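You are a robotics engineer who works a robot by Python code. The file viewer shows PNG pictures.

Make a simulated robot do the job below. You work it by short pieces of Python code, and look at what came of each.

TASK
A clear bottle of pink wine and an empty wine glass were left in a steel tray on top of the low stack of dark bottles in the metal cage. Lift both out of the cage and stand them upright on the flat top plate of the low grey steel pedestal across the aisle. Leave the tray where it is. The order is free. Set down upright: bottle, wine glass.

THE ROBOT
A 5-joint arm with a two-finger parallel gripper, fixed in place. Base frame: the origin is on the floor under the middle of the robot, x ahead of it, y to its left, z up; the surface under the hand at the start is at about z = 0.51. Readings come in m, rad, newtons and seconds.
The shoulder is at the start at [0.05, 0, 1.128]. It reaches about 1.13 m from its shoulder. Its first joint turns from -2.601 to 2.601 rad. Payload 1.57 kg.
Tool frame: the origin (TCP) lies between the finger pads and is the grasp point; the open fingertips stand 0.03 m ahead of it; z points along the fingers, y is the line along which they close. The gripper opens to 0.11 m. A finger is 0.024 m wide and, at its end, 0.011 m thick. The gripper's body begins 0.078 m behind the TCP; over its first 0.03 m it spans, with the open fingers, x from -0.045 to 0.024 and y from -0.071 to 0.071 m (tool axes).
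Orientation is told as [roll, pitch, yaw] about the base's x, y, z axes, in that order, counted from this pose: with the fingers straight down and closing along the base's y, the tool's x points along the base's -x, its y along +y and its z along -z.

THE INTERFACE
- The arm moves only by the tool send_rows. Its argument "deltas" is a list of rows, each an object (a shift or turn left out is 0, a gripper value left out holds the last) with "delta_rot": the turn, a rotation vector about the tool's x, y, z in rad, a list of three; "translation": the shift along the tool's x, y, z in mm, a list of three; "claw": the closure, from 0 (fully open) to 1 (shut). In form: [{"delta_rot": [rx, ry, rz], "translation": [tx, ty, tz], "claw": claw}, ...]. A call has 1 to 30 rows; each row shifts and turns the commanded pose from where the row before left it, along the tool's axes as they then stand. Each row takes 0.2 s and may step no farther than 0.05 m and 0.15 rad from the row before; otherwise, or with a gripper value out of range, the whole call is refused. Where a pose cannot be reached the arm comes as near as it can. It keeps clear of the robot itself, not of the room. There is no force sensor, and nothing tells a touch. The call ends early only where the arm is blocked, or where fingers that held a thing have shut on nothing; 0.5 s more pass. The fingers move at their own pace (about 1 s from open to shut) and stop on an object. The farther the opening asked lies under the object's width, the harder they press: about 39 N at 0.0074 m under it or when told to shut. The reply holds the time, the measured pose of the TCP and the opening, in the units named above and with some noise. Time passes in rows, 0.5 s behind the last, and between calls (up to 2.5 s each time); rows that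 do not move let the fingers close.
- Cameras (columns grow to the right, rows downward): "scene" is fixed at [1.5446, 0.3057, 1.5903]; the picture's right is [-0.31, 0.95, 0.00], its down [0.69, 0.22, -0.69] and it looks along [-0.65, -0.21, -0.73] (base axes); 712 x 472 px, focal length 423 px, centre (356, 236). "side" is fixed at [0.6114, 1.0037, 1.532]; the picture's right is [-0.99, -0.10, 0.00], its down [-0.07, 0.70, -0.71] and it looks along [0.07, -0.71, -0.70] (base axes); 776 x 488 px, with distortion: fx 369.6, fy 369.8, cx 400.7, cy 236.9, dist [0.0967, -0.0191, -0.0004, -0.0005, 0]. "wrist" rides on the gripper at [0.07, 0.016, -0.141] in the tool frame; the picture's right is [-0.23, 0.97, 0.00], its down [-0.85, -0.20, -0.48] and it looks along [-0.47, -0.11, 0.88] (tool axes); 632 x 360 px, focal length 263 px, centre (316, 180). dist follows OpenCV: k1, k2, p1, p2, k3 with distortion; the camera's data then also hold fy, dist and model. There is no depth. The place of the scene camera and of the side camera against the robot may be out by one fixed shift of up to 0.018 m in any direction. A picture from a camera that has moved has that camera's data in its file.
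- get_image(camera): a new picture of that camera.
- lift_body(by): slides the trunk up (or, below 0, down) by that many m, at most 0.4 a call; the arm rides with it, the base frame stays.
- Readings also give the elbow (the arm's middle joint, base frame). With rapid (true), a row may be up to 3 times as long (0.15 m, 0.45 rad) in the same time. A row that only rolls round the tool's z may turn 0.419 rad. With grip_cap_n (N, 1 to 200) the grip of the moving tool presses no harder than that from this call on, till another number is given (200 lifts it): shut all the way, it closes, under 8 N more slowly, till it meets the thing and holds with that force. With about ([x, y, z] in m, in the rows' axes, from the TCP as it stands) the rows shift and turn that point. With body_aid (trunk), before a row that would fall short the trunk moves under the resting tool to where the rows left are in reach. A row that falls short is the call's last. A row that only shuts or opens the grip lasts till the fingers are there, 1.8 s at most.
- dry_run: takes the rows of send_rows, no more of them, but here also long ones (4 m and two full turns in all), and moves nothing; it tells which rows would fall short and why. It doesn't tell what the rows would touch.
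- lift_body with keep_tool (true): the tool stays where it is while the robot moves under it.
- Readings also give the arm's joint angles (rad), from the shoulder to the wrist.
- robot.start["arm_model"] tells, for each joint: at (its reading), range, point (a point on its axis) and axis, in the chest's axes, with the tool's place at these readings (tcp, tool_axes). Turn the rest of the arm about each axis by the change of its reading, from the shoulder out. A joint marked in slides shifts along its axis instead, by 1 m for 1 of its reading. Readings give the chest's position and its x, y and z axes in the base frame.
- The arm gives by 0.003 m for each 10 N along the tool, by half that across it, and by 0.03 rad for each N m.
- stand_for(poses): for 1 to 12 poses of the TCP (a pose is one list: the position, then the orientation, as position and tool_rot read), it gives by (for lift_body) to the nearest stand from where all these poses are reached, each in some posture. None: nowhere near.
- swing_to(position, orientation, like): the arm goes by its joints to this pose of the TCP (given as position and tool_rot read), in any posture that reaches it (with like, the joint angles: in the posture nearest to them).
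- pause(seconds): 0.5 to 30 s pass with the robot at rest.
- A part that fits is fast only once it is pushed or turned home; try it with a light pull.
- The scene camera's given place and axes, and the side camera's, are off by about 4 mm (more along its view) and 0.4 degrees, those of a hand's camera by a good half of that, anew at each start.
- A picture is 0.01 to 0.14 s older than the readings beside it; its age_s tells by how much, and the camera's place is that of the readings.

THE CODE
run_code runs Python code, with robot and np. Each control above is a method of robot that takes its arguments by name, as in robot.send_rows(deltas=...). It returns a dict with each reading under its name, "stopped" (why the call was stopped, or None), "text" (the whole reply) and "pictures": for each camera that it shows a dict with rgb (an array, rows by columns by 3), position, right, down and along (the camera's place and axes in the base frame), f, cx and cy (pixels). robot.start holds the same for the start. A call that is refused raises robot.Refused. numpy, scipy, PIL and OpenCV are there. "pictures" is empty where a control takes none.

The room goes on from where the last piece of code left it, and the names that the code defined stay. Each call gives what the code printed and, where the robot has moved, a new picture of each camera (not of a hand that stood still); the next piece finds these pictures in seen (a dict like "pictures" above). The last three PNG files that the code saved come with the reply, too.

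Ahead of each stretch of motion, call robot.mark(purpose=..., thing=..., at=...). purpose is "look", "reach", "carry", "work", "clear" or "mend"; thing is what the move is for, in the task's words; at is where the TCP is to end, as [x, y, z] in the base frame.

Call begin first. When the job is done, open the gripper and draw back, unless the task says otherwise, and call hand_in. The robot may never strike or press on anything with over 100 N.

Request:
begin()

```text
The code runs in /workdir/runs/start0.
clock: 0.0
position: [0.7049, 0.4131, 0.8882]
tool_rot: [-0.001, 0.0, 0.001]
gripper_width: 0.1101
joint angles: [-0.557, 0.0, 0.0, 0.251, 0.005, -1.567, 0.557]
elbow: [0.6218, 0.354, 1.1269]
trunk travel left (down, up): [-0.623, 0.347]
chest position: [0.0006, 0.0054, 1.1275]
chest axes: [[1.0, 0.0, 0.0001], [0.0, 1.0, -0.0049], [-0.0001, 0.0049, 1.0]]
at 0 s; pictures: scene, wrist, side
```

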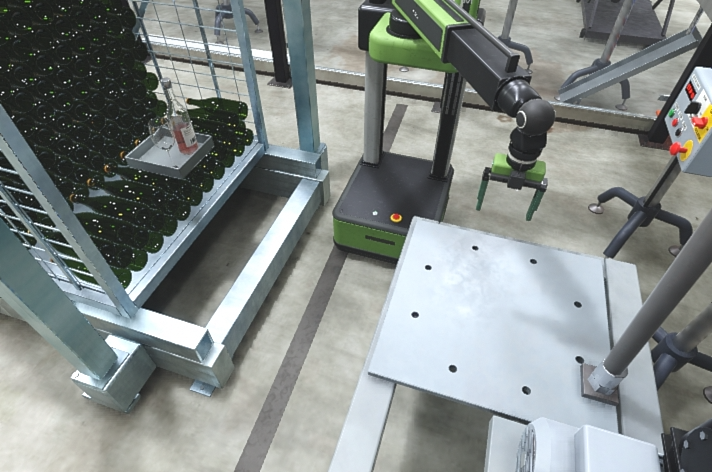

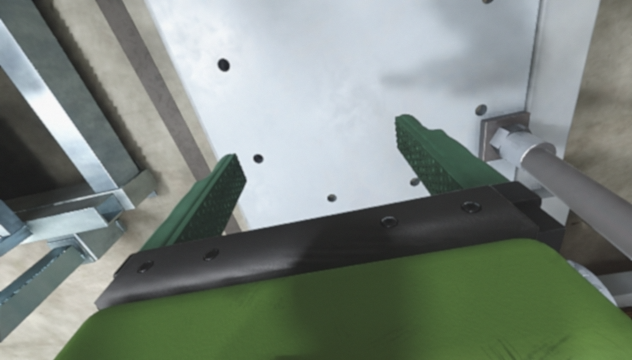

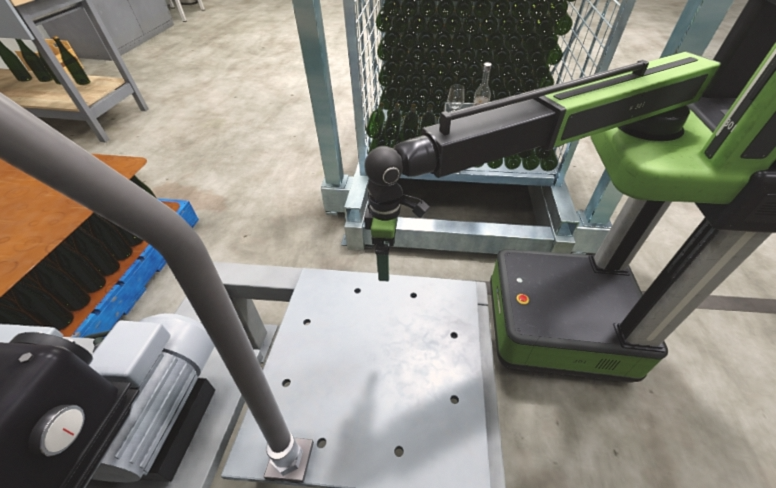

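```python
import json
s=robot.start
for k,v in s.items():
    if k!='pictures': print(k,':',v)
for k,p in s['pictures'].items():
    print(k,{a:(b if a!='rgb' else b.shape) for a,b in p.items()})
from PIL import Image
def crop(p,box,sc,name):
    im=Image.fromarray(p['rgb']).crop(box); im=im.resize((im.width*sc,im.height*sc),Image.BICUBIC); im.save(name)
crop(s['pictures']['scene'],(110,60,260,190),7,'a.png')
crop(s['pictures']['side'],(410,40,530,140),8,'b.png')
print([m for m in dir(robot) if not m.startswith('_')])
```

```text
stopped : None
text : clock: 0.0
position: [0.7049, 0.4131, 0.8882]
tool_rot: [-0.001, 0.0, 0.001]
gripper_width: 0.1101
joint angles: [-0.557, 0.0, 0.0, 0.251, 0.005, -1.567, 0.557]
elbow: [0.6218, 0.354, 1.1269]
trunk travel left (down, up): [-0.623, 0.347]
chest position: [0.0006, 0.0054, 1.1275]
chest axes: [[1.0, 0.0, 0.0001], [0.0, 1.0, -0.0049], [-0.0001, 0.0049, 1.0]]
clock : 0.0
position : [0.7049, 0.4131, 0.8882]
tool_rot : [-0.001, 0.0, 0.001]
gripper_width : 0.1101
joint angles : [-0.557, 0.0, 0.0, 0.251, 0.005, -1.567, 0.557]
elbow : [0.6218, 0.354, 1.1269]
trunk travel left (down, up) : [-0.623, 0.347]
chest position : [0.0006, 0.0054, 1.1275]
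chest axes : [[1.0, 0.0, 0.0001], [0.0, 1.0, -0.0049], [-0.0001, 0.0049, 1.0]]
arm_model : {'at': [-0.55693, 0.0, 0.0, 0.25098, 0.00436, -1.56765, 0.55624], 'range': [[-2.56563, 2.56563], [0.0, 0.0], [0.0, 0.0], [0.0, 0.38397], [-2.86234, 2.86234], [-2.00713, 2.00713], [-3.00197, 3.00197]], 'point': [[0.0501, -0.005, -0.1109], [0.0501, -0.0056, -0.0009], [0.3896, 0.2059, 0.0002], [0.6197, 0.3492, 0.0008], [0.6197, 0.3492, 0.0008], [0.7046, 0.402, 0.0011], [0.7046, 0.4027, -0.0639]], 'axis': [[-0.0001, 0.0049, -1.0], [0.0, 0.0, 0.0], [0.0, 0.0, 0.0], [0.8489, 0.5286, 0.0025], [0.8489, 0.5286, 0.0025], [0.5286, -0.8488, -0.0086], [0.0003, 0.0104, -1.0]], 'slides': [False, False, False, True, False, False, False], 'tcp': [0.7047, 0.4045, -0.2369], 'tool_axes': [[-1.0, -0.0007, -0.0003], [-0.0007, 0.9999, 0.0104], [0.0003, 0.0104, -1.0]]}
scene {'position': array([1.5446, 0.3057, 1.5903]), 'right': array([-0.3063,  0.9519,  0.    ]), 'down': array([ 0.691 ,  0.2223, -0.6878]), 'along': array([-0.6548, -0.2107, -0.7259]), 'f': 422.8, 'cx': 356.0, 'cy': 236.0, 'age_s': 0.023, 'rgb': (472, 712, 3)}
wrist {'position': array([0.635 , 0.4297, 1.0286]), 'right': array([ 2.258e-01,  9.742e-01, -3.000e-04]), 'down': array([ 0.8552, -0.1981,  0.4788]), 'along': array([ 0.4663, -0.1084, -0.8779]), 'f': 263.4, 'cx': 316.0, 'cy': 180.0, 'age_s': 0.033, 'rgb': (360, 632, 3)}
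side {'position': array([0.6114, 1.0037, 1.532 ]), 'right': array([-0.9947, -0.1024,  0.    ]), 'down': array([-0.0719,  0.6985, -0.712 ]), 'along': array([ 0.0729, -0.7082, -0.7022]), 'f': 369.6, 'cx': 400.7, 'cy': 236.9, 'fy': 369.8, 'dist': array([ 0.0967, -0.0191, -0.0004, -0.0005,  0.    ]), 'model': 'radial', 'age_s': 0.044, 'rgb': (488, 776, 3)}
['Refused', 'start']
at 0 s; pictures: a.png, b.png
```

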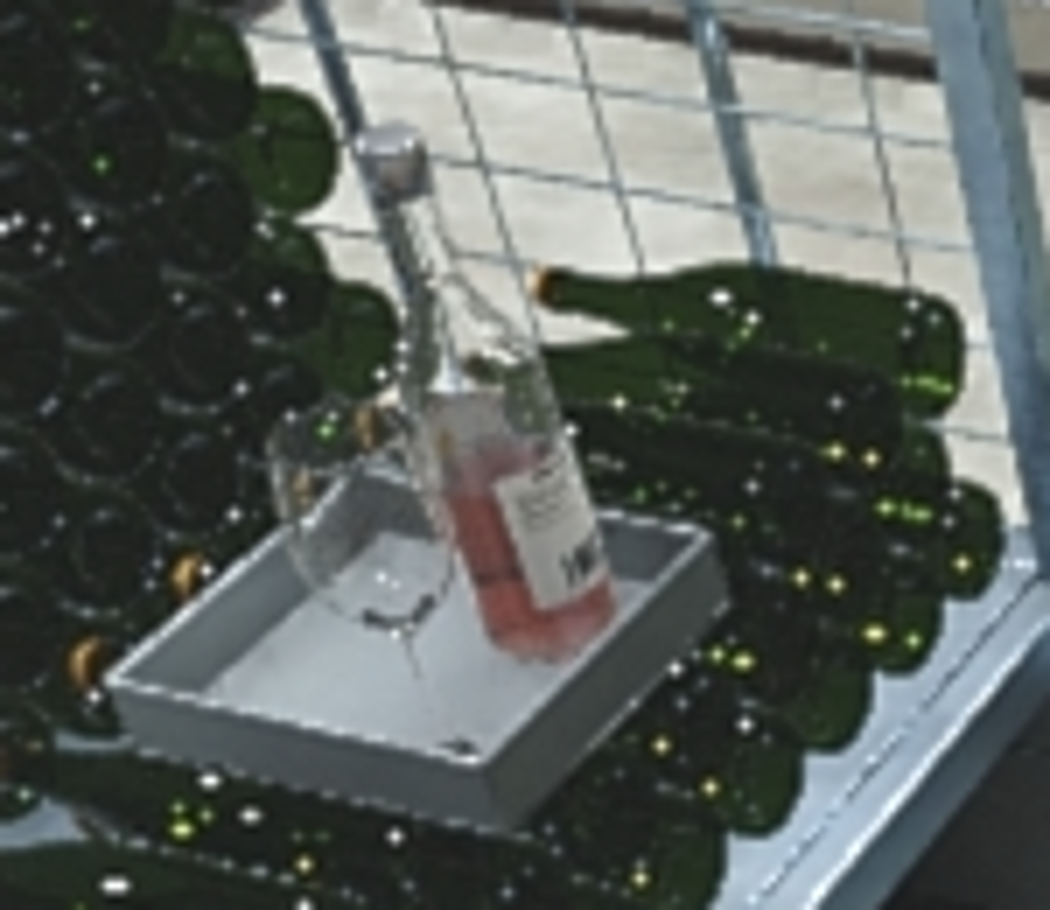

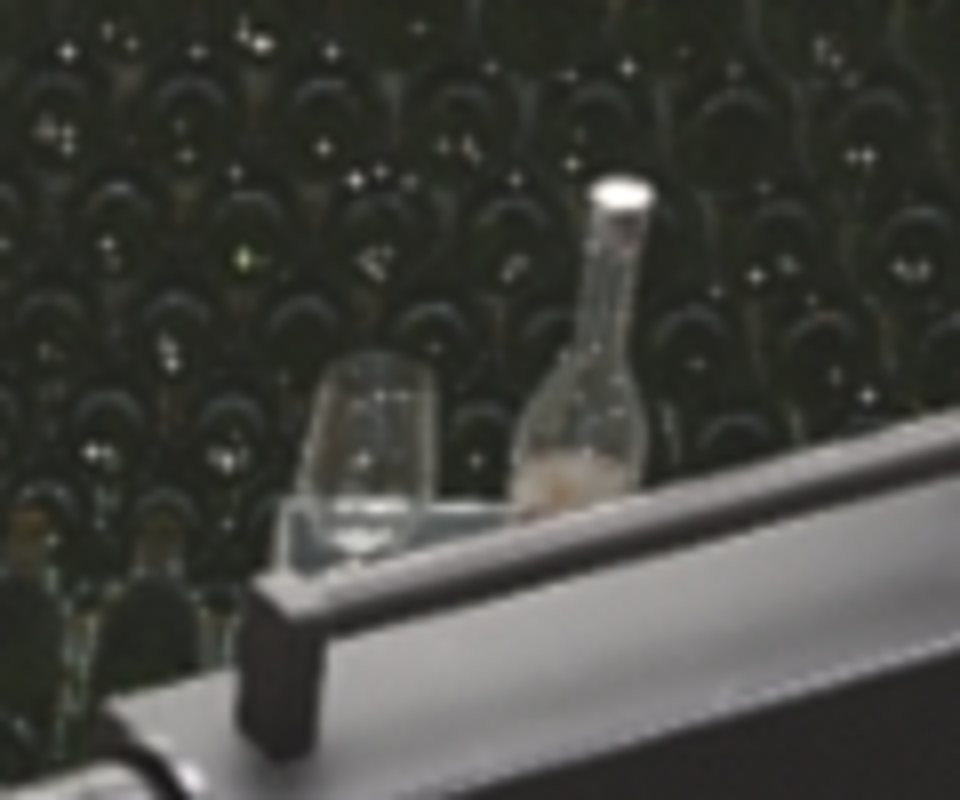

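```python
import cv2
from scipy.spatial.transform import Rotation as Rot
def ray(p,u,v):
    f=p['f'];fy=p.get('fy',f)
    if 'dist' in p:
        K=np.array([[f,0,p['cx']],[0,fy,p['cy']],[0,0,1.]])
        x,y=cv2.undistortPoints(np.array([[[u,v]]],float),K,np.array(p['dist']))[0,0]
    else: x=(u-p['cx'])/f;y=(v-p['cy'])/f
    d=np.array(p['along'])+x*np.array(p['right'])+y*np.array(p['down'])
    return np.array(p['position']),d/np.linalg.norm(d)
def proj(p,X):
    X=np.atleast_2d(X)-np.array(p['position'])
    c=np.stack([X@p['right'],X@p['down'],X@p['along']],1)
    f=p['f'];fy=p.get('fy',f)
    K=np.array([[f,0,p['cx']],[0,fy,p['cy']],[0,0,1.]])
    return cv2.projectPoints(c,np.zeros(3),np.zeros(3),K,np.array(p.get('dist',np.zeros(5)),float))[0][:,0]
def tri(*rs):
    A=np.zeros((3,3));b=np.zeros(3)
    for o,d in rs:
        M=np.eye(3)-np.outer(d,d);A+=M;b+=M@o
    X=np.linalg.solve(A,b)
    return X.round(4),[round(float(np.linalg.norm(np.cross(X-o,d))),4) for o,d in rs]
def onz(p,u,v,z):
    o,d=ray(p,u,v);return (o+d*(z-o[2])/d[2]).round(4)
S=s['pictures']['scene'];D=s['pictures']['side'];W=s['pictures']['wrist']
def A(x,y): return (110+x/7-.5,60+y/7-.5)
def B(x,y): return (410+x/8-.5,40+y/8-.5)
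print('cap',tri(ray(S,*A(390,145)),ray(D,*B(622,192))))
print('glass rim',tri(ray(S,*A(335,440)),ray(D,*B(378,378))))
print('glass bowl bottom',tri(ray(S,*A(397,622)),ray(D,*B(358,550))))
print('tray far-left corner',tri(ray(S,*A(108,682)),ray(D,*B(283,500))))
# pedestal holes
for a,b in [((428,267),(413.5,295)),((474.5,247.5),(454,335)),((533,261),(454.5,399)),((577.5,304),(399,451)),((415,314.5),(357.5,290.5)),((452.5,369),(306.5,322)),((526.5,390),(286.5,382.5))]:
    print('hole',tri(ray(S,*a),ray(D,*b)))
crop(S,(0,0,356,236),4,'a.png')
crop(D,(280,0,680,280),3,'b.png')
crop(S,(356,160,712,472),3,'c.png')
```

```text
cap (array([ 0.4082, -0.7585,  0.8978]), [0.0034, 0.0034])
glass rim (array([ 0.5304, -0.7392,  0.8039]), [0.0012, 0.0012])
glass bowl bottom (array([ 0.5311, -0.744 ,  0.6983]), [0.0026, 0.0026])
tray far-left corner (array([ 0.5752, -0.9087,  0.6529]), [0.0013, 0.0013])
hole (array([0.6454, 0.261 , 0.5274]), [0.0007, 0.0007])
hole (array([0.5117, 0.3942, 0.5254]), [0.0005, 0.0005])
hole (array([0.5123, 0.5838, 0.5255]), [0.0016, 0.0016])
hole (array([0.6458, 0.7175, 0.5237]), [0.0014, 0.0014])
hole (array([0.8345, 0.2599, 0.5258]), [0.0003, 0.0003])
hole (array([0.97  , 0.3925, 0.5229]), [0.0002, 0.0002])
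hole (array([0.9688, 0.5828, 0.5236]), [0.0007, 0.0007])
at 0 s; pictures: a.png, b.png, c.png
```

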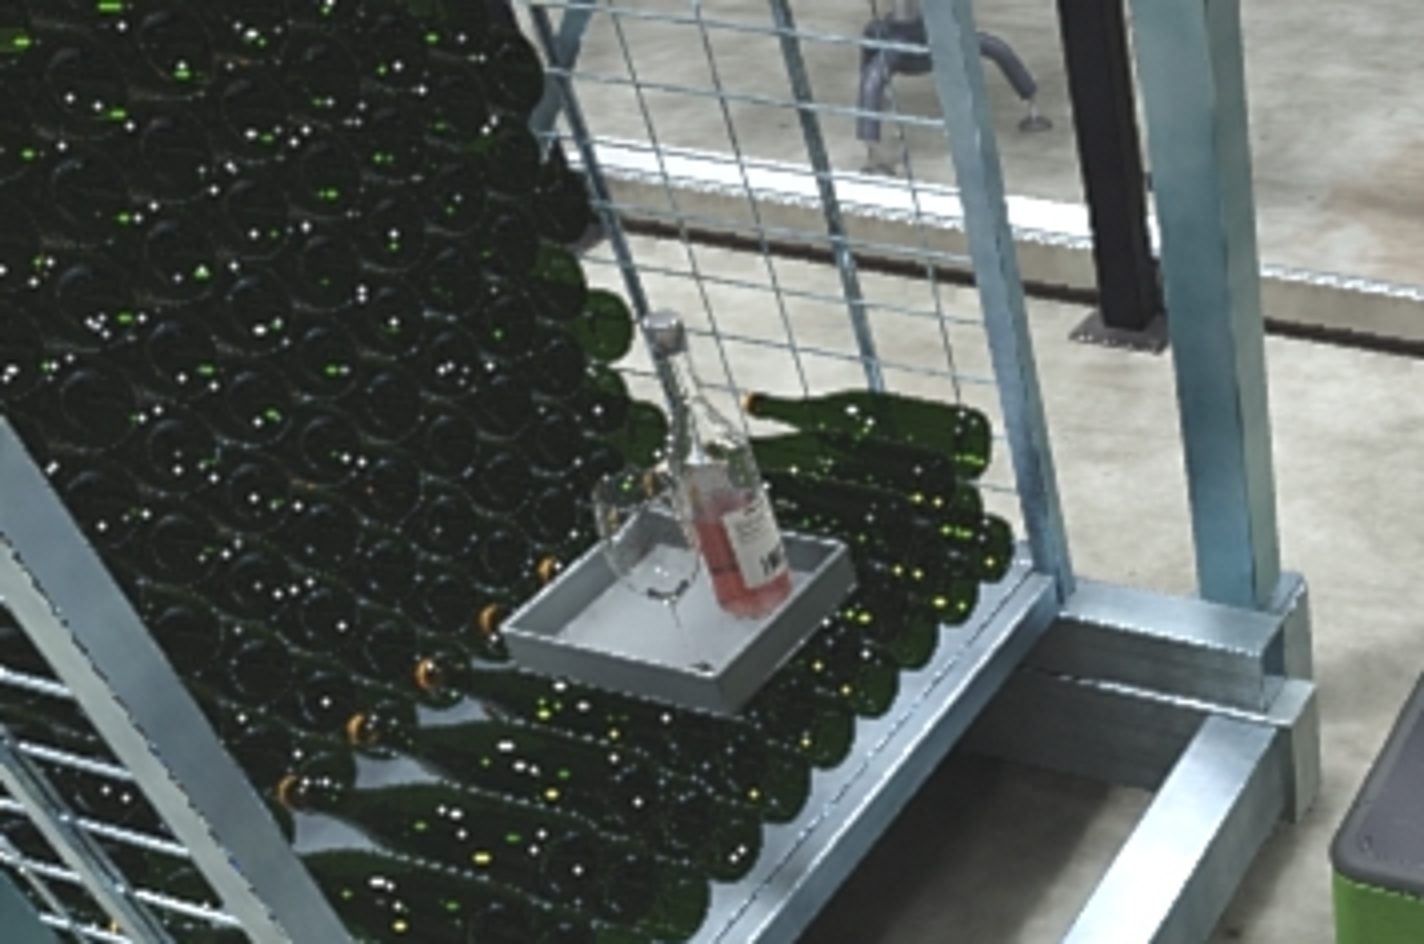

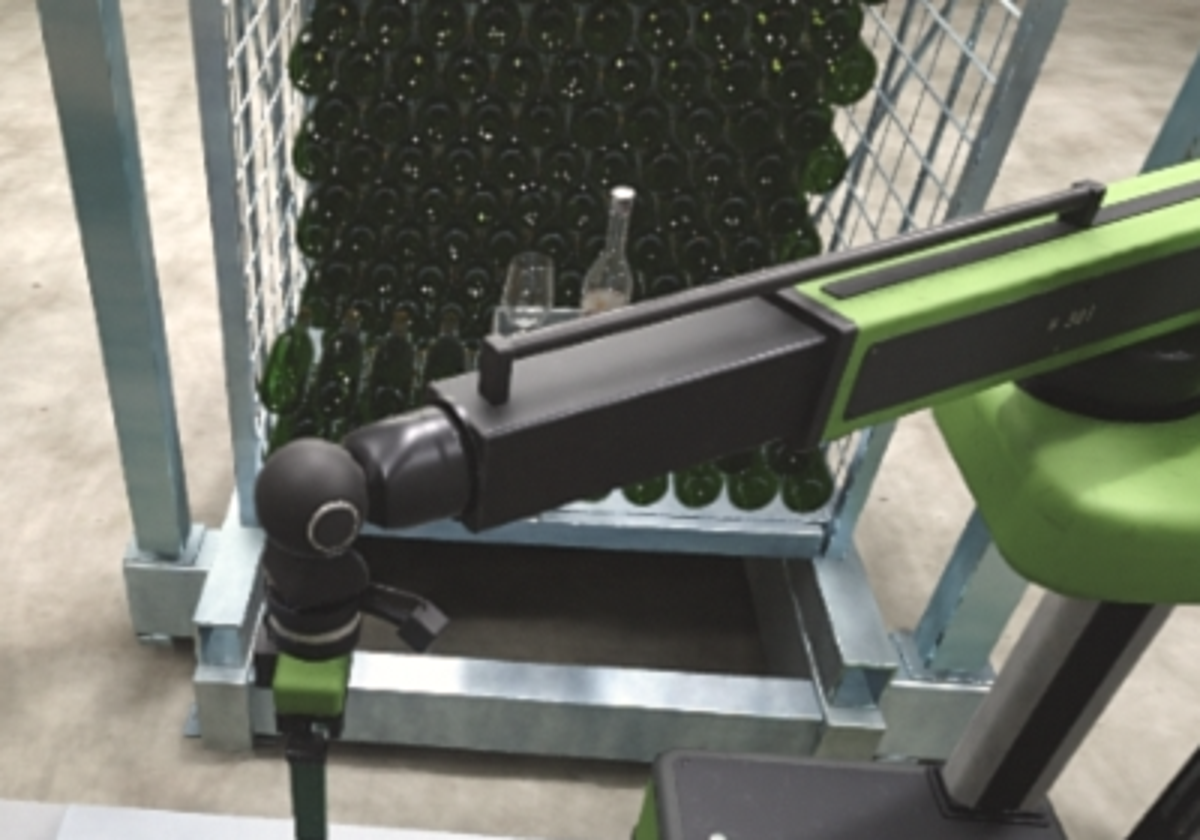

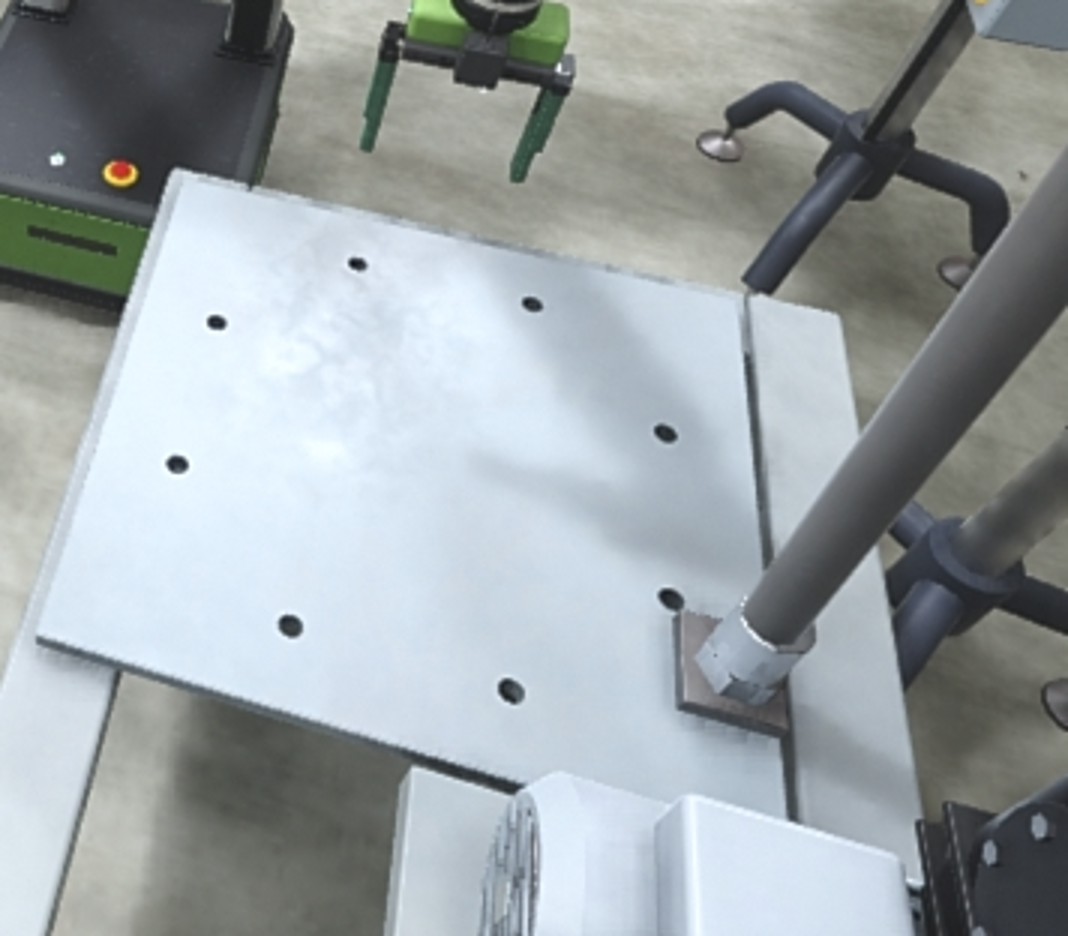

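```python
def avg(cam,n=6):
    ps=[robot.get_image(camera=cam)['pictures'][cam] for _ in range(n)]
    p=dict(ps[0]);p['rgb']=np.mean([q['rgb'] for q in ps],0).round().astype(np.uint8)
    for k in ['position','right','down','along']: p[k]=np.mean([q[k] for q in ps],0)
    return p
S0,D0,W0=avg('scene'),avg('side'),avg('wrist')
H=np.array([[0.6454,0.261,0.5274],[0.5117,0.3942,0.5254],[0.5123,0.5838,0.5255],[0.6458,0.7175,0.5237],[0.8345,0.2599,0.5258],[0.97,0.3925,0.5229],[0.9688,0.5828,0.5236],[0.835,0.717,0.524]])
print(proj(W0,H).round(1));print(proj(S0,H).round(1));print(proj(D0,H).round(1))
tips=np.array([[0.7049,0.4131-0.0605,0.8582],[0.7049,0.4131+0.0605,0.8582]])
print(proj(S0,tips),proj(D0,tips),proj(W0,tips))
crop(S0,(460,140,570,235),9,'a.png')
crop(D0,(340,190,440,295),9,'b.png')
crop(W0,(0,0,632,360),2,'c.png')
```

```text
[[224.   67.6]
 [273.7 -50.3]
 [403.8 -89.6]
 [494.7  -2.8]
 [258.7 162.6]
 [333.2 202.6]
 [417.6 186. ]
 [485.6 113.5]]
[[427.9 266.8]
 [474.4 247.3]
 [532.7 260.6]
 [577.1 303.6]
 [414.9 314.4]
 [452.5 369. ]
 [526.3 389.7]
 [579.5 358.8]]
[[413.4 295.2]
 [453.9 335.1]
 [454.1 399.5]
 [398.6 451.5]
 [357.4 290.6]
 [306.6 322. ]
 [286.3 382.7]
 [321.4 442.8]]
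[[475.11658453 209.84852549]
 [524.58152113 220.08466212]] [[390.35680008 244.06418708]
 [383.93971198 281.3864117 ]] [[234.05990038 170.96566149]
 [402.99636892 134.71344554]]
at 0 s; pictures: a.png, b.png, c.png
```

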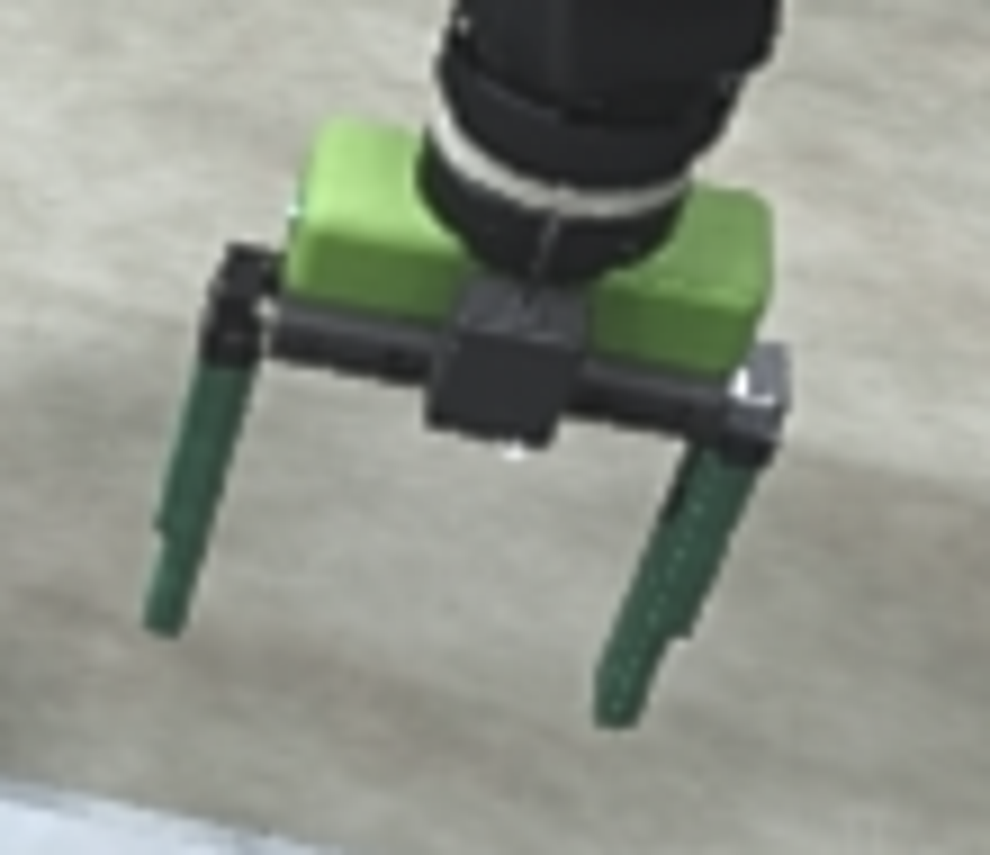

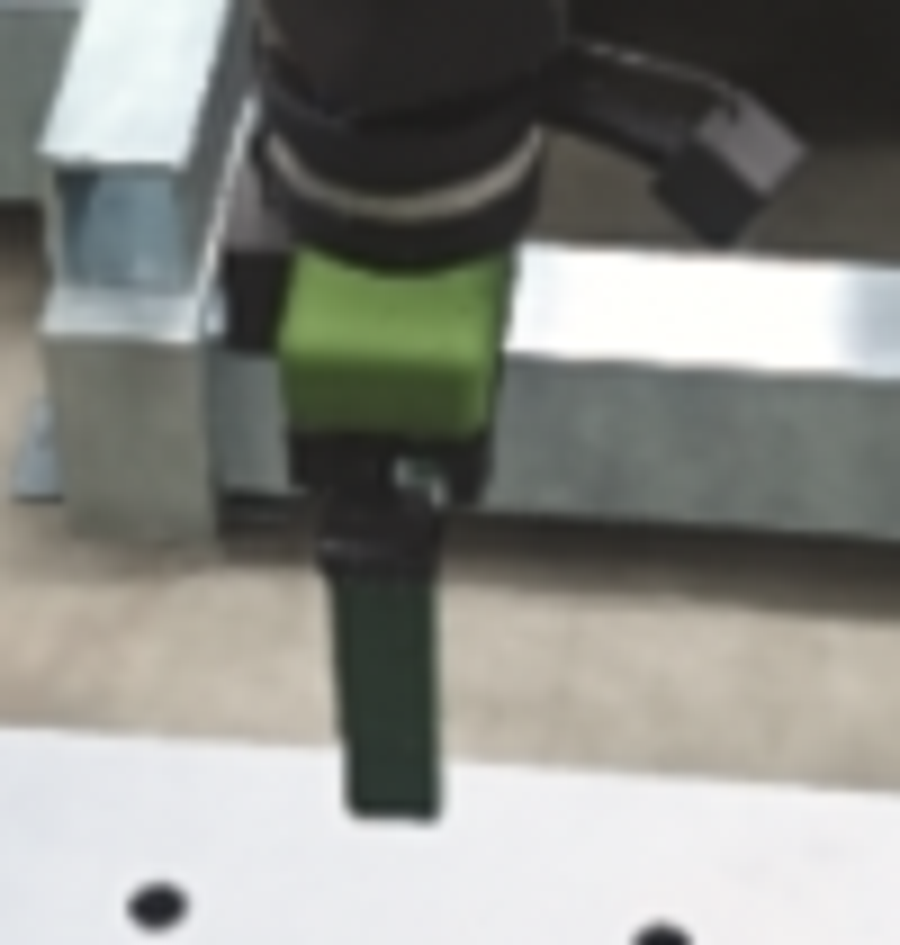

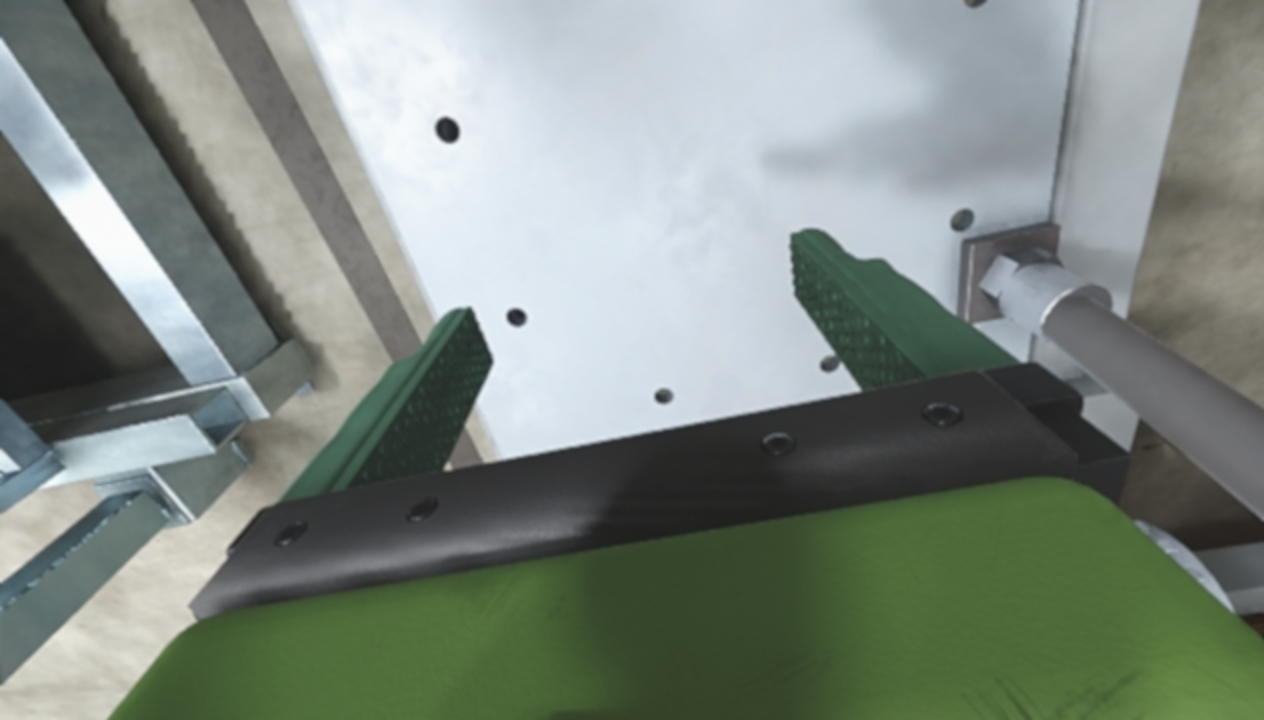

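```python
def C4(x,y): return (x/4-.5,y/4-.5)
def B3(x,y): return (280+x/3-.5,y/3-.5)
print('cage front rail end (robot side)',tri(ray(S,*C4(1052,578)),ray(D,*B3(825,533))))
print('beam end',tri(ray(S,*C4(1283,615)),ray(D,*B3(897,667))), tri(ray(S,*C4(1262,655)),ray(D,*B3(843,665))))
print('other beam end',tri(ray(S,196,350),ray(D,*B3(194,622))), tri(ray(S,207,329),ray(D,*B3(245,625))))
print('other post foot',tri(ray(S,130,318),ray(D,*B3(240,525))))
for c in [(108,682),(483,768),(712,532),(362,468)]: print('tray',onz(S,*A(*c),0.653))
for c in [(415,217),(368,372),(604,258)]: print('plate',onz(S,*c,0.525))
R0=np.diag([-1.,1,-1])
def Rof(rpy): return Rot.from_euler('xyz',rpy).as_matrix()@R0
def rpyof(R): return Rot.from_matrix(R@R0.T).as_euler('xyz')
def Rht(head,tilt):
    h,t=np.radians(head),np.radians(tilt)
    return Rof([0,-(np.pi/2-t),h])
print(Rht(0,30).round(2))
for dz in [30,60,100,200,-100]:
    print(dz,robot.dry_run(deltas=[{'translation':[0,0,dz]}])['text'])
print(robot.stand_for(poses=[[0.408,-0.765,0.71,*rpyof(Rht(-65,30))]]))
```

```text
cage front rail end (robot side) (array([-0.0239, -0.6936,  0.3675]), [0.0026, 0.0026])
beam end (array([-0.0999, -0.4141,  0.3159]), [0.0017, 0.0017]) (array([-0.0175, -0.4107,  0.3144]), [0.0003, 0.0003])
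other beam end (array([ 1.0484, -0.4132,  0.3111]), [0.0018, 0.0018]) (array([ 0.9635, -0.4261,  0.3017]), [0.0013, 0.0013])
other post foot (array([ 1.0177, -0.693 ,  0.3196]), [0.0014, 0.0014])
tray [ 0.5769 -0.9066  0.653 ]
tray [ 0.5798 -0.6744  0.653 ]
tray [ 0.3544 -0.6768  0.653 ]
tray [ 0.3585 -0.9044  0.653 ]
plate [0.4278 0.171  0.525 ]
plate [1.0483 0.1795 0.525 ]
plate [0.4278 0.8081 0.525 ]
[[-0.5   0.    0.87]
 [ 0.    1.    0.  ]
 [-0.87  0.   -0.5 ]]
30 would fall short: row 1 (row 1: the arm can't take that pose from this posture; short by 0.03 m and 0.0 rad; no clear posture reaches the last pose from here; with body_aid the robot looks for a place from which the rows are in reach)
60 would fall short: row 1 (row 1: the arm can't take that pose from this posture; short by 0.06 m and 0.0 rad; no clear posture reaches the last pose from here; with body_aid the robot looks for a place from which the rows are in reach)
100 would fall short: row 1 (row 1: the arm can't take that pose from this posture; short by 0.099 m and 0.0 rad; the last pose is in reach with the trunk moved by -0.1 m; with body_aid the robot looks for a place from which the rows are in reach)
200 would fall short: row 1 (row 1: the arm can't take that pose from this posture; short by 0.199 m and 0.0 rad; the last pose is in reach with the trunk moved by -0.2 m; with body_aid the robot looks for a place from which the rows are in reach)
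-100 would fall short: row 1 (row 1: the arm can't take that pose from this posture; short by 0.101 m and 0.0 rad; the last pose is in reach with the trunk moved by 0.1 m; with body_aid the robot looks for a place from which the rows are in reach)
{'stopped': None, 'text': 'by: -0.3', 'by': -0.3, 'pictures': {}}
at 0 s; pictures: scene, wrist, side
```

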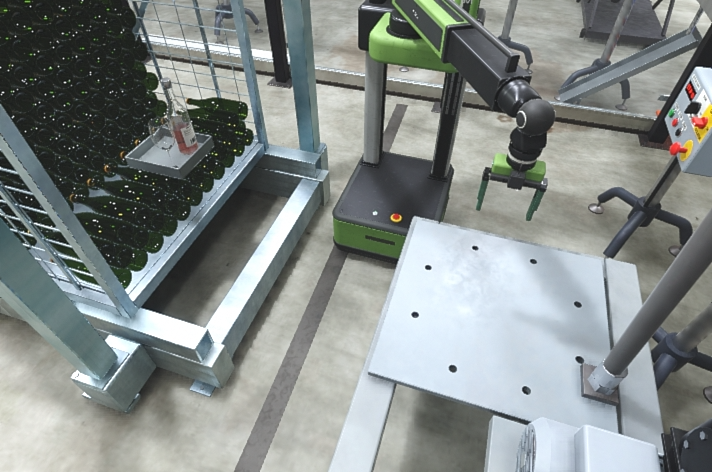

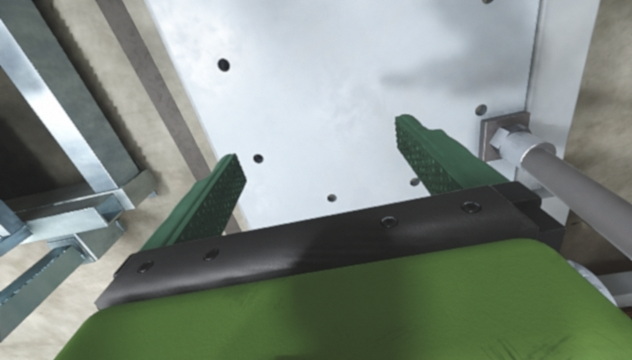

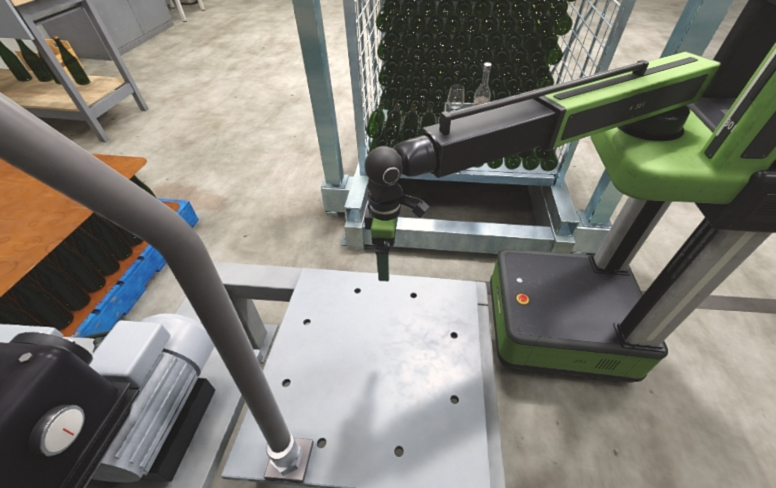

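```python
from scipy.optimize import least_squares
AM=s['arm_model'];q0=np.array(AM['at'])
def fk(q,st):
    p=np.array(AM['tcp'],float);R=np.array(AM['tool_axes'],float).T
    for i in range(6,-1,-1):
        a=np.array(AM['axis'][i],float)
        if not a.any(): continue
        a/=np.linalg.norm(a);d=q[i]-q0[i]
        if AM['slides'][i]: p=p+a*d
        else:
            M=Rot.from_rotvec(a*d).as_matrix();c=np.array(AM['point'][i]);p=c+M@(p-c);R=M@R
    C=np.array(st['chest axes']).T
    return np.array(st['chest position'])+C@p,Rot.from_matrix(C@R).as_matrix()
def pose(st): return np.array(st['position']),Rof(st['tool_rot'])
def rows_from(p,R,poses,claws=None):
    rows=[]
    for i,(p1,R1) in enumerate(poses):
        r={'translation':(R.T@(p1-p)*1000).tolist(),'delta_rot':Rot.from_matrix(R.T@R1).as_rotvec().tolist()}
        if claws is not None and claws[i] is not None: r['claw']=float(claws[i])
        rows.append(r);p,R=p1,R1
    return rows
def ease(n,ramp):
    v=np.minimum(1,np.minimum(np.arange(1,n+1),np.arange(n,0,-1))/(ramp+1));return np.cumsum(v)/v.sum()
def mx(rows): return max(np.linalg.norm(r['translation']) for r in rows),max(np.linalg.norm(r['delta_rot']) for r in rows)
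st=s
print(fk(q0,st)[0],rpyof(fk(q0,st)[1]))
bot=np.array([0.408,-0.765])
q1=np.array([-np.arctan2(bot[1],bot[0]-0.0507),0,0,0.006,0,-np.radians(20),0])
print(q1,fk(q1,st))
ps=[fk(q0+(q1-q0)*t,st) for t in ease(30,1.5)]
rows=rows_from(*pose(st),ps,np.linspace(0,0.08,30))
print(mx(rows));print(robot.dry_run(deltas=rows)['text'])
print(np.array([p for p,_ in ps])[::3].round(3))
print(proj(D,[[0.27,-0.48,1.19],[0.34,-0.62,1.13],[0.2,-0.33,1.23]]))
```

```text
[0.70532369 0.40873919 0.88868842] [ 0.00550001 -0.0004002   0.00070016]
[ 1.13384719  0.          0.          0.006       0.         -0.34906585
  0.        ] (array([ 0.36802674, -0.67939489,  1.04535992]), array([[-1.44664454e-01,  9.06004984e-01,  3.97777782e-01],
       [ 3.09819089e-01,  4.23267011e-01, -8.51385441e-01],
       [-9.39725666e-01,  7.39401310e-05, -3.41929330e-01]]))
(np.float64(47.19044687960053), np.float64(0.06942896827278158))
every row is in reach
[[ 0.715  0.393  0.889]
 [ 0.776  0.279  0.891]
 [ 0.818  0.146  0.897]
 [ 0.835  0.008  0.907]
 [ 0.825 -0.132  0.921]
 [ 0.789 -0.267  0.938]
 [ 0.727 -0.393  0.958]
 [ 0.642 -0.503  0.981]
 [ 0.538 -0.594  1.007]
 [ 0.419 -0.66   1.034]]
[[ 5.50575624e+02  2.27079351e+00]
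 [ 5.19219525e+02  1.14851934e+01]
 [ 5.88888146e+02 -3.31250080e-01]]
at 0 s; pictures: scene, wrist, side
```

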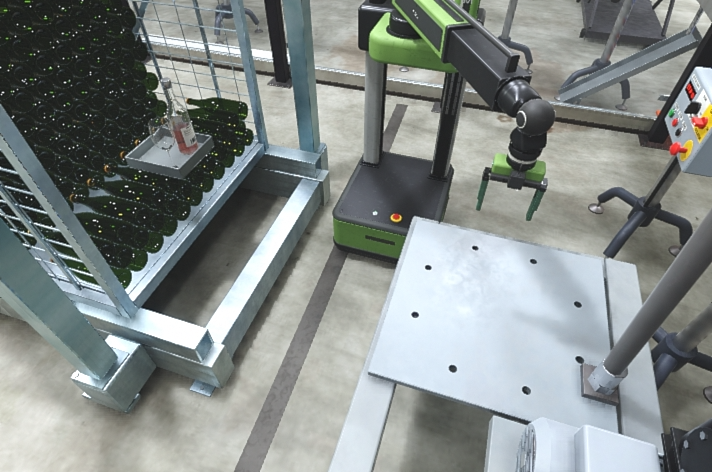

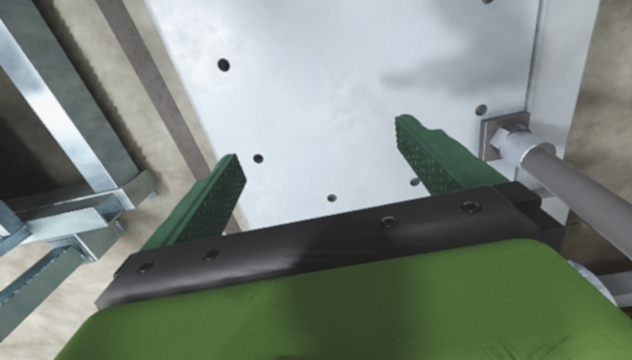

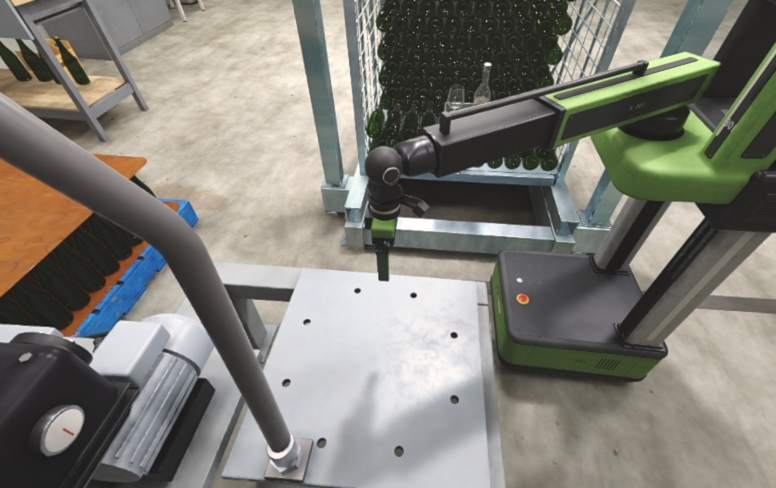

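```python
for i in range(4):
    r=robot.get_image(camera='wrist');print({k:v for k,v in r.items() if k not in('pictures','text')}, r['pictures']['wrist']['position'])
```

```text
{'stopped': None, 'taken': ''} [0.635  0.4297 1.0286]
{'stopped': None, 'taken': ''} [0.635  0.4297 1.0286]
{'stopped': None, 'taken': ''} [0.635  0.4297 1.0286]
{'stopped': None, 'taken': ''} [0.635  0.4297 1.0286]
at 0 s; pictures: none, as the robot has not moved
```

```python
L=0.238;SH=np.array([0.0503,0.0])
def cyl(st):
    p,R=pose(st);w=p-L*R[:,2];d=w[:2]-SH
    return np.degrees(np.arctan2(d[1],d[0])),np.linalg.norm(d),w[2]
def mk(az,rw,zw,head,tilt):
    R=Rht(head,tilt);a=np.radians(az)
    return np.array([SH[0]+rw*np.cos(a),SH[1]+rw*np.sin(a),zw])+L*R[:,2],R
def azr(xy):
    d=np.array(xy[:2])-SH;return np.degrees(np.arctan2(d[1],d[0])),np.linalg.norm(d)
az0,rw0,zw=cyl(st);azb,rb=azr(bot);print(az0,rw0,zw,azb,rb)
a=np.array([az0,rw0,zw,0,90]);b=np.array([azb,0.528,zw,azb,20])
ps=[mk(*(a+(b-a)*t)) for t in ease(30,1.5)]
rows=rows_from(*pose(st),ps,np.linspace(0,0.06,30))
print(mx(rows));t=robot.dry_run(deltas=rows)['text'];print(t)
if t.startswith('every'):
    robot.mark(purpose='reach',thing='bottle of pink wine',at=[0.408,-0.765,0.715])
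    st=robot.send_rows(deltas=rows);print(st['text'],ps[-1][0],rpyof(ps[-1][1]))
    st1=st;S1,D1,W1=avg('scene'),avg('side'),avg('wrist')
    crop(D1,(420,40,540,160),8,'a.png');crop(S1,(110,60,260,190),7,'b.png');crop(W1,(0,0,632,360),2,'c.png')
```

```text
32.269798146143316 0.7741764337174017 1.12619988100001 -64.94006983290832 0.8444964712774116
(np.float64(51.123559576775236), np.float64(0.05867790218229448))
every row is in reach
Traceback (most recent call last):
  File "code7", line 17, in <module>
    st=robot.send_rows(deltas=rows);print(st['text'],ps[-1][0],rpyof(ps[-1][1]))
Refused: row 3 steps farther than a row can; nothing moved
at 0 s; pictures: scene, wrist, side
```

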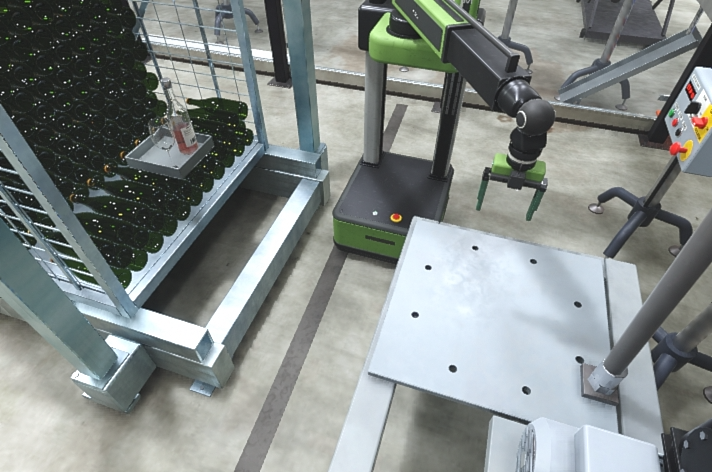

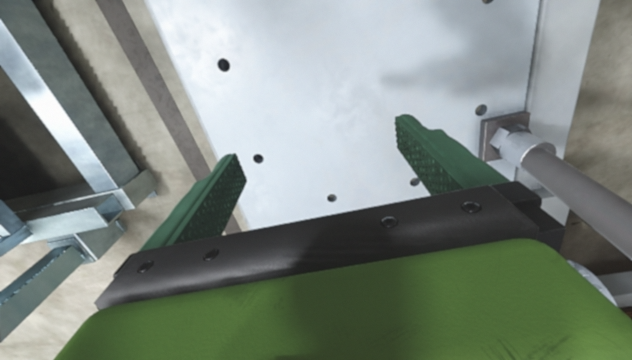

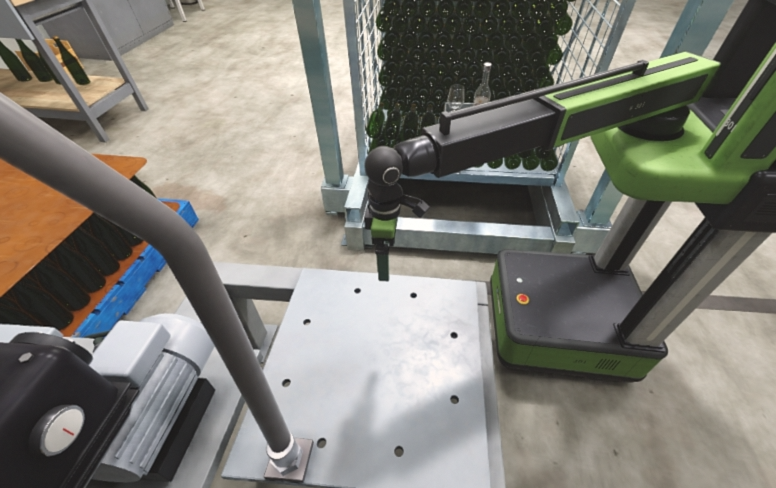

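```python
def path(fn,n,ramp):
    ts=np.linspace(0,1,400);P=np.array([fn(t)[0] for t in ts]);d=np.r_[0,np.cumsum(np.linalg.norm(np.diff(P,axis=0),axis=1))]
    return [fn(t) for t in np.interp(ease(n,ramp)*d[-1],d,ts)]
ps=path(lambda t:mk(*(a+(b-a)*t)),30,1.5)
rows=rows_from(*pose(st),ps,np.linspace(0,0.06,30))
print(mx(rows));t=robot.dry_run(deltas=rows)['text'];print(t)
if t.startswith('every') and mx(rows)[0]<50:
    robot.mark(purpose='reach',thing='bottle of pink wine',at=[0.408,-0.765,0.715])
    st=robot.send_rows(deltas=rows);print(st['text'],ps[-1][0],rpyof(ps[-1][1]))
    st1=st;S1,D1,W1=avg('scene'),avg('side'),avg('wrist')
    crop(D1,(420,40,540,160),8,'a.png');crop(S1,(110,60,260,190),7,'b.png');crop(W1,(0,0,632,360),2,'c.png')
```

```text
(np.float64(46.854470381624395), np.float64(0.06454181614049045))
every row is in reach
clock: 2.0
position: [0.8048, 0.1797, 0.8947]
tool_rot: [0.004, -0.214, -0.197]
gripper_width: 0.1101
joint angles: [-0.255, 0.0, 0.0, 0.208, -0.087, -1.377, 0.461]
elbow: [0.6596, 0.1575, 1.1273]
out of reach, approached as far as the arm can: row 7 (row 7: the arm can't take that pose from this posture; short by 0.036 m and 0.035 rad)
joints allow a turn about the tool's z of: [2.443, -3.491]
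trunk travel left (down, up): [-0.623, 0.347]
chest position: [0.0006, 0.0053, 1.1275]
chest axes: [[1.0, 0.0, 0.0001], [0.0, 1.0, -0.0048], [-0.0001, 0.0048, 1.0]] [ 0.36867205 -0.68089075  1.04479909] [-2.22044605e-16 -1.22173048e+00 -1.13341804e+00]
at 2 s; pictures: scene, wrist, side, a.png, b.png, c.png
```

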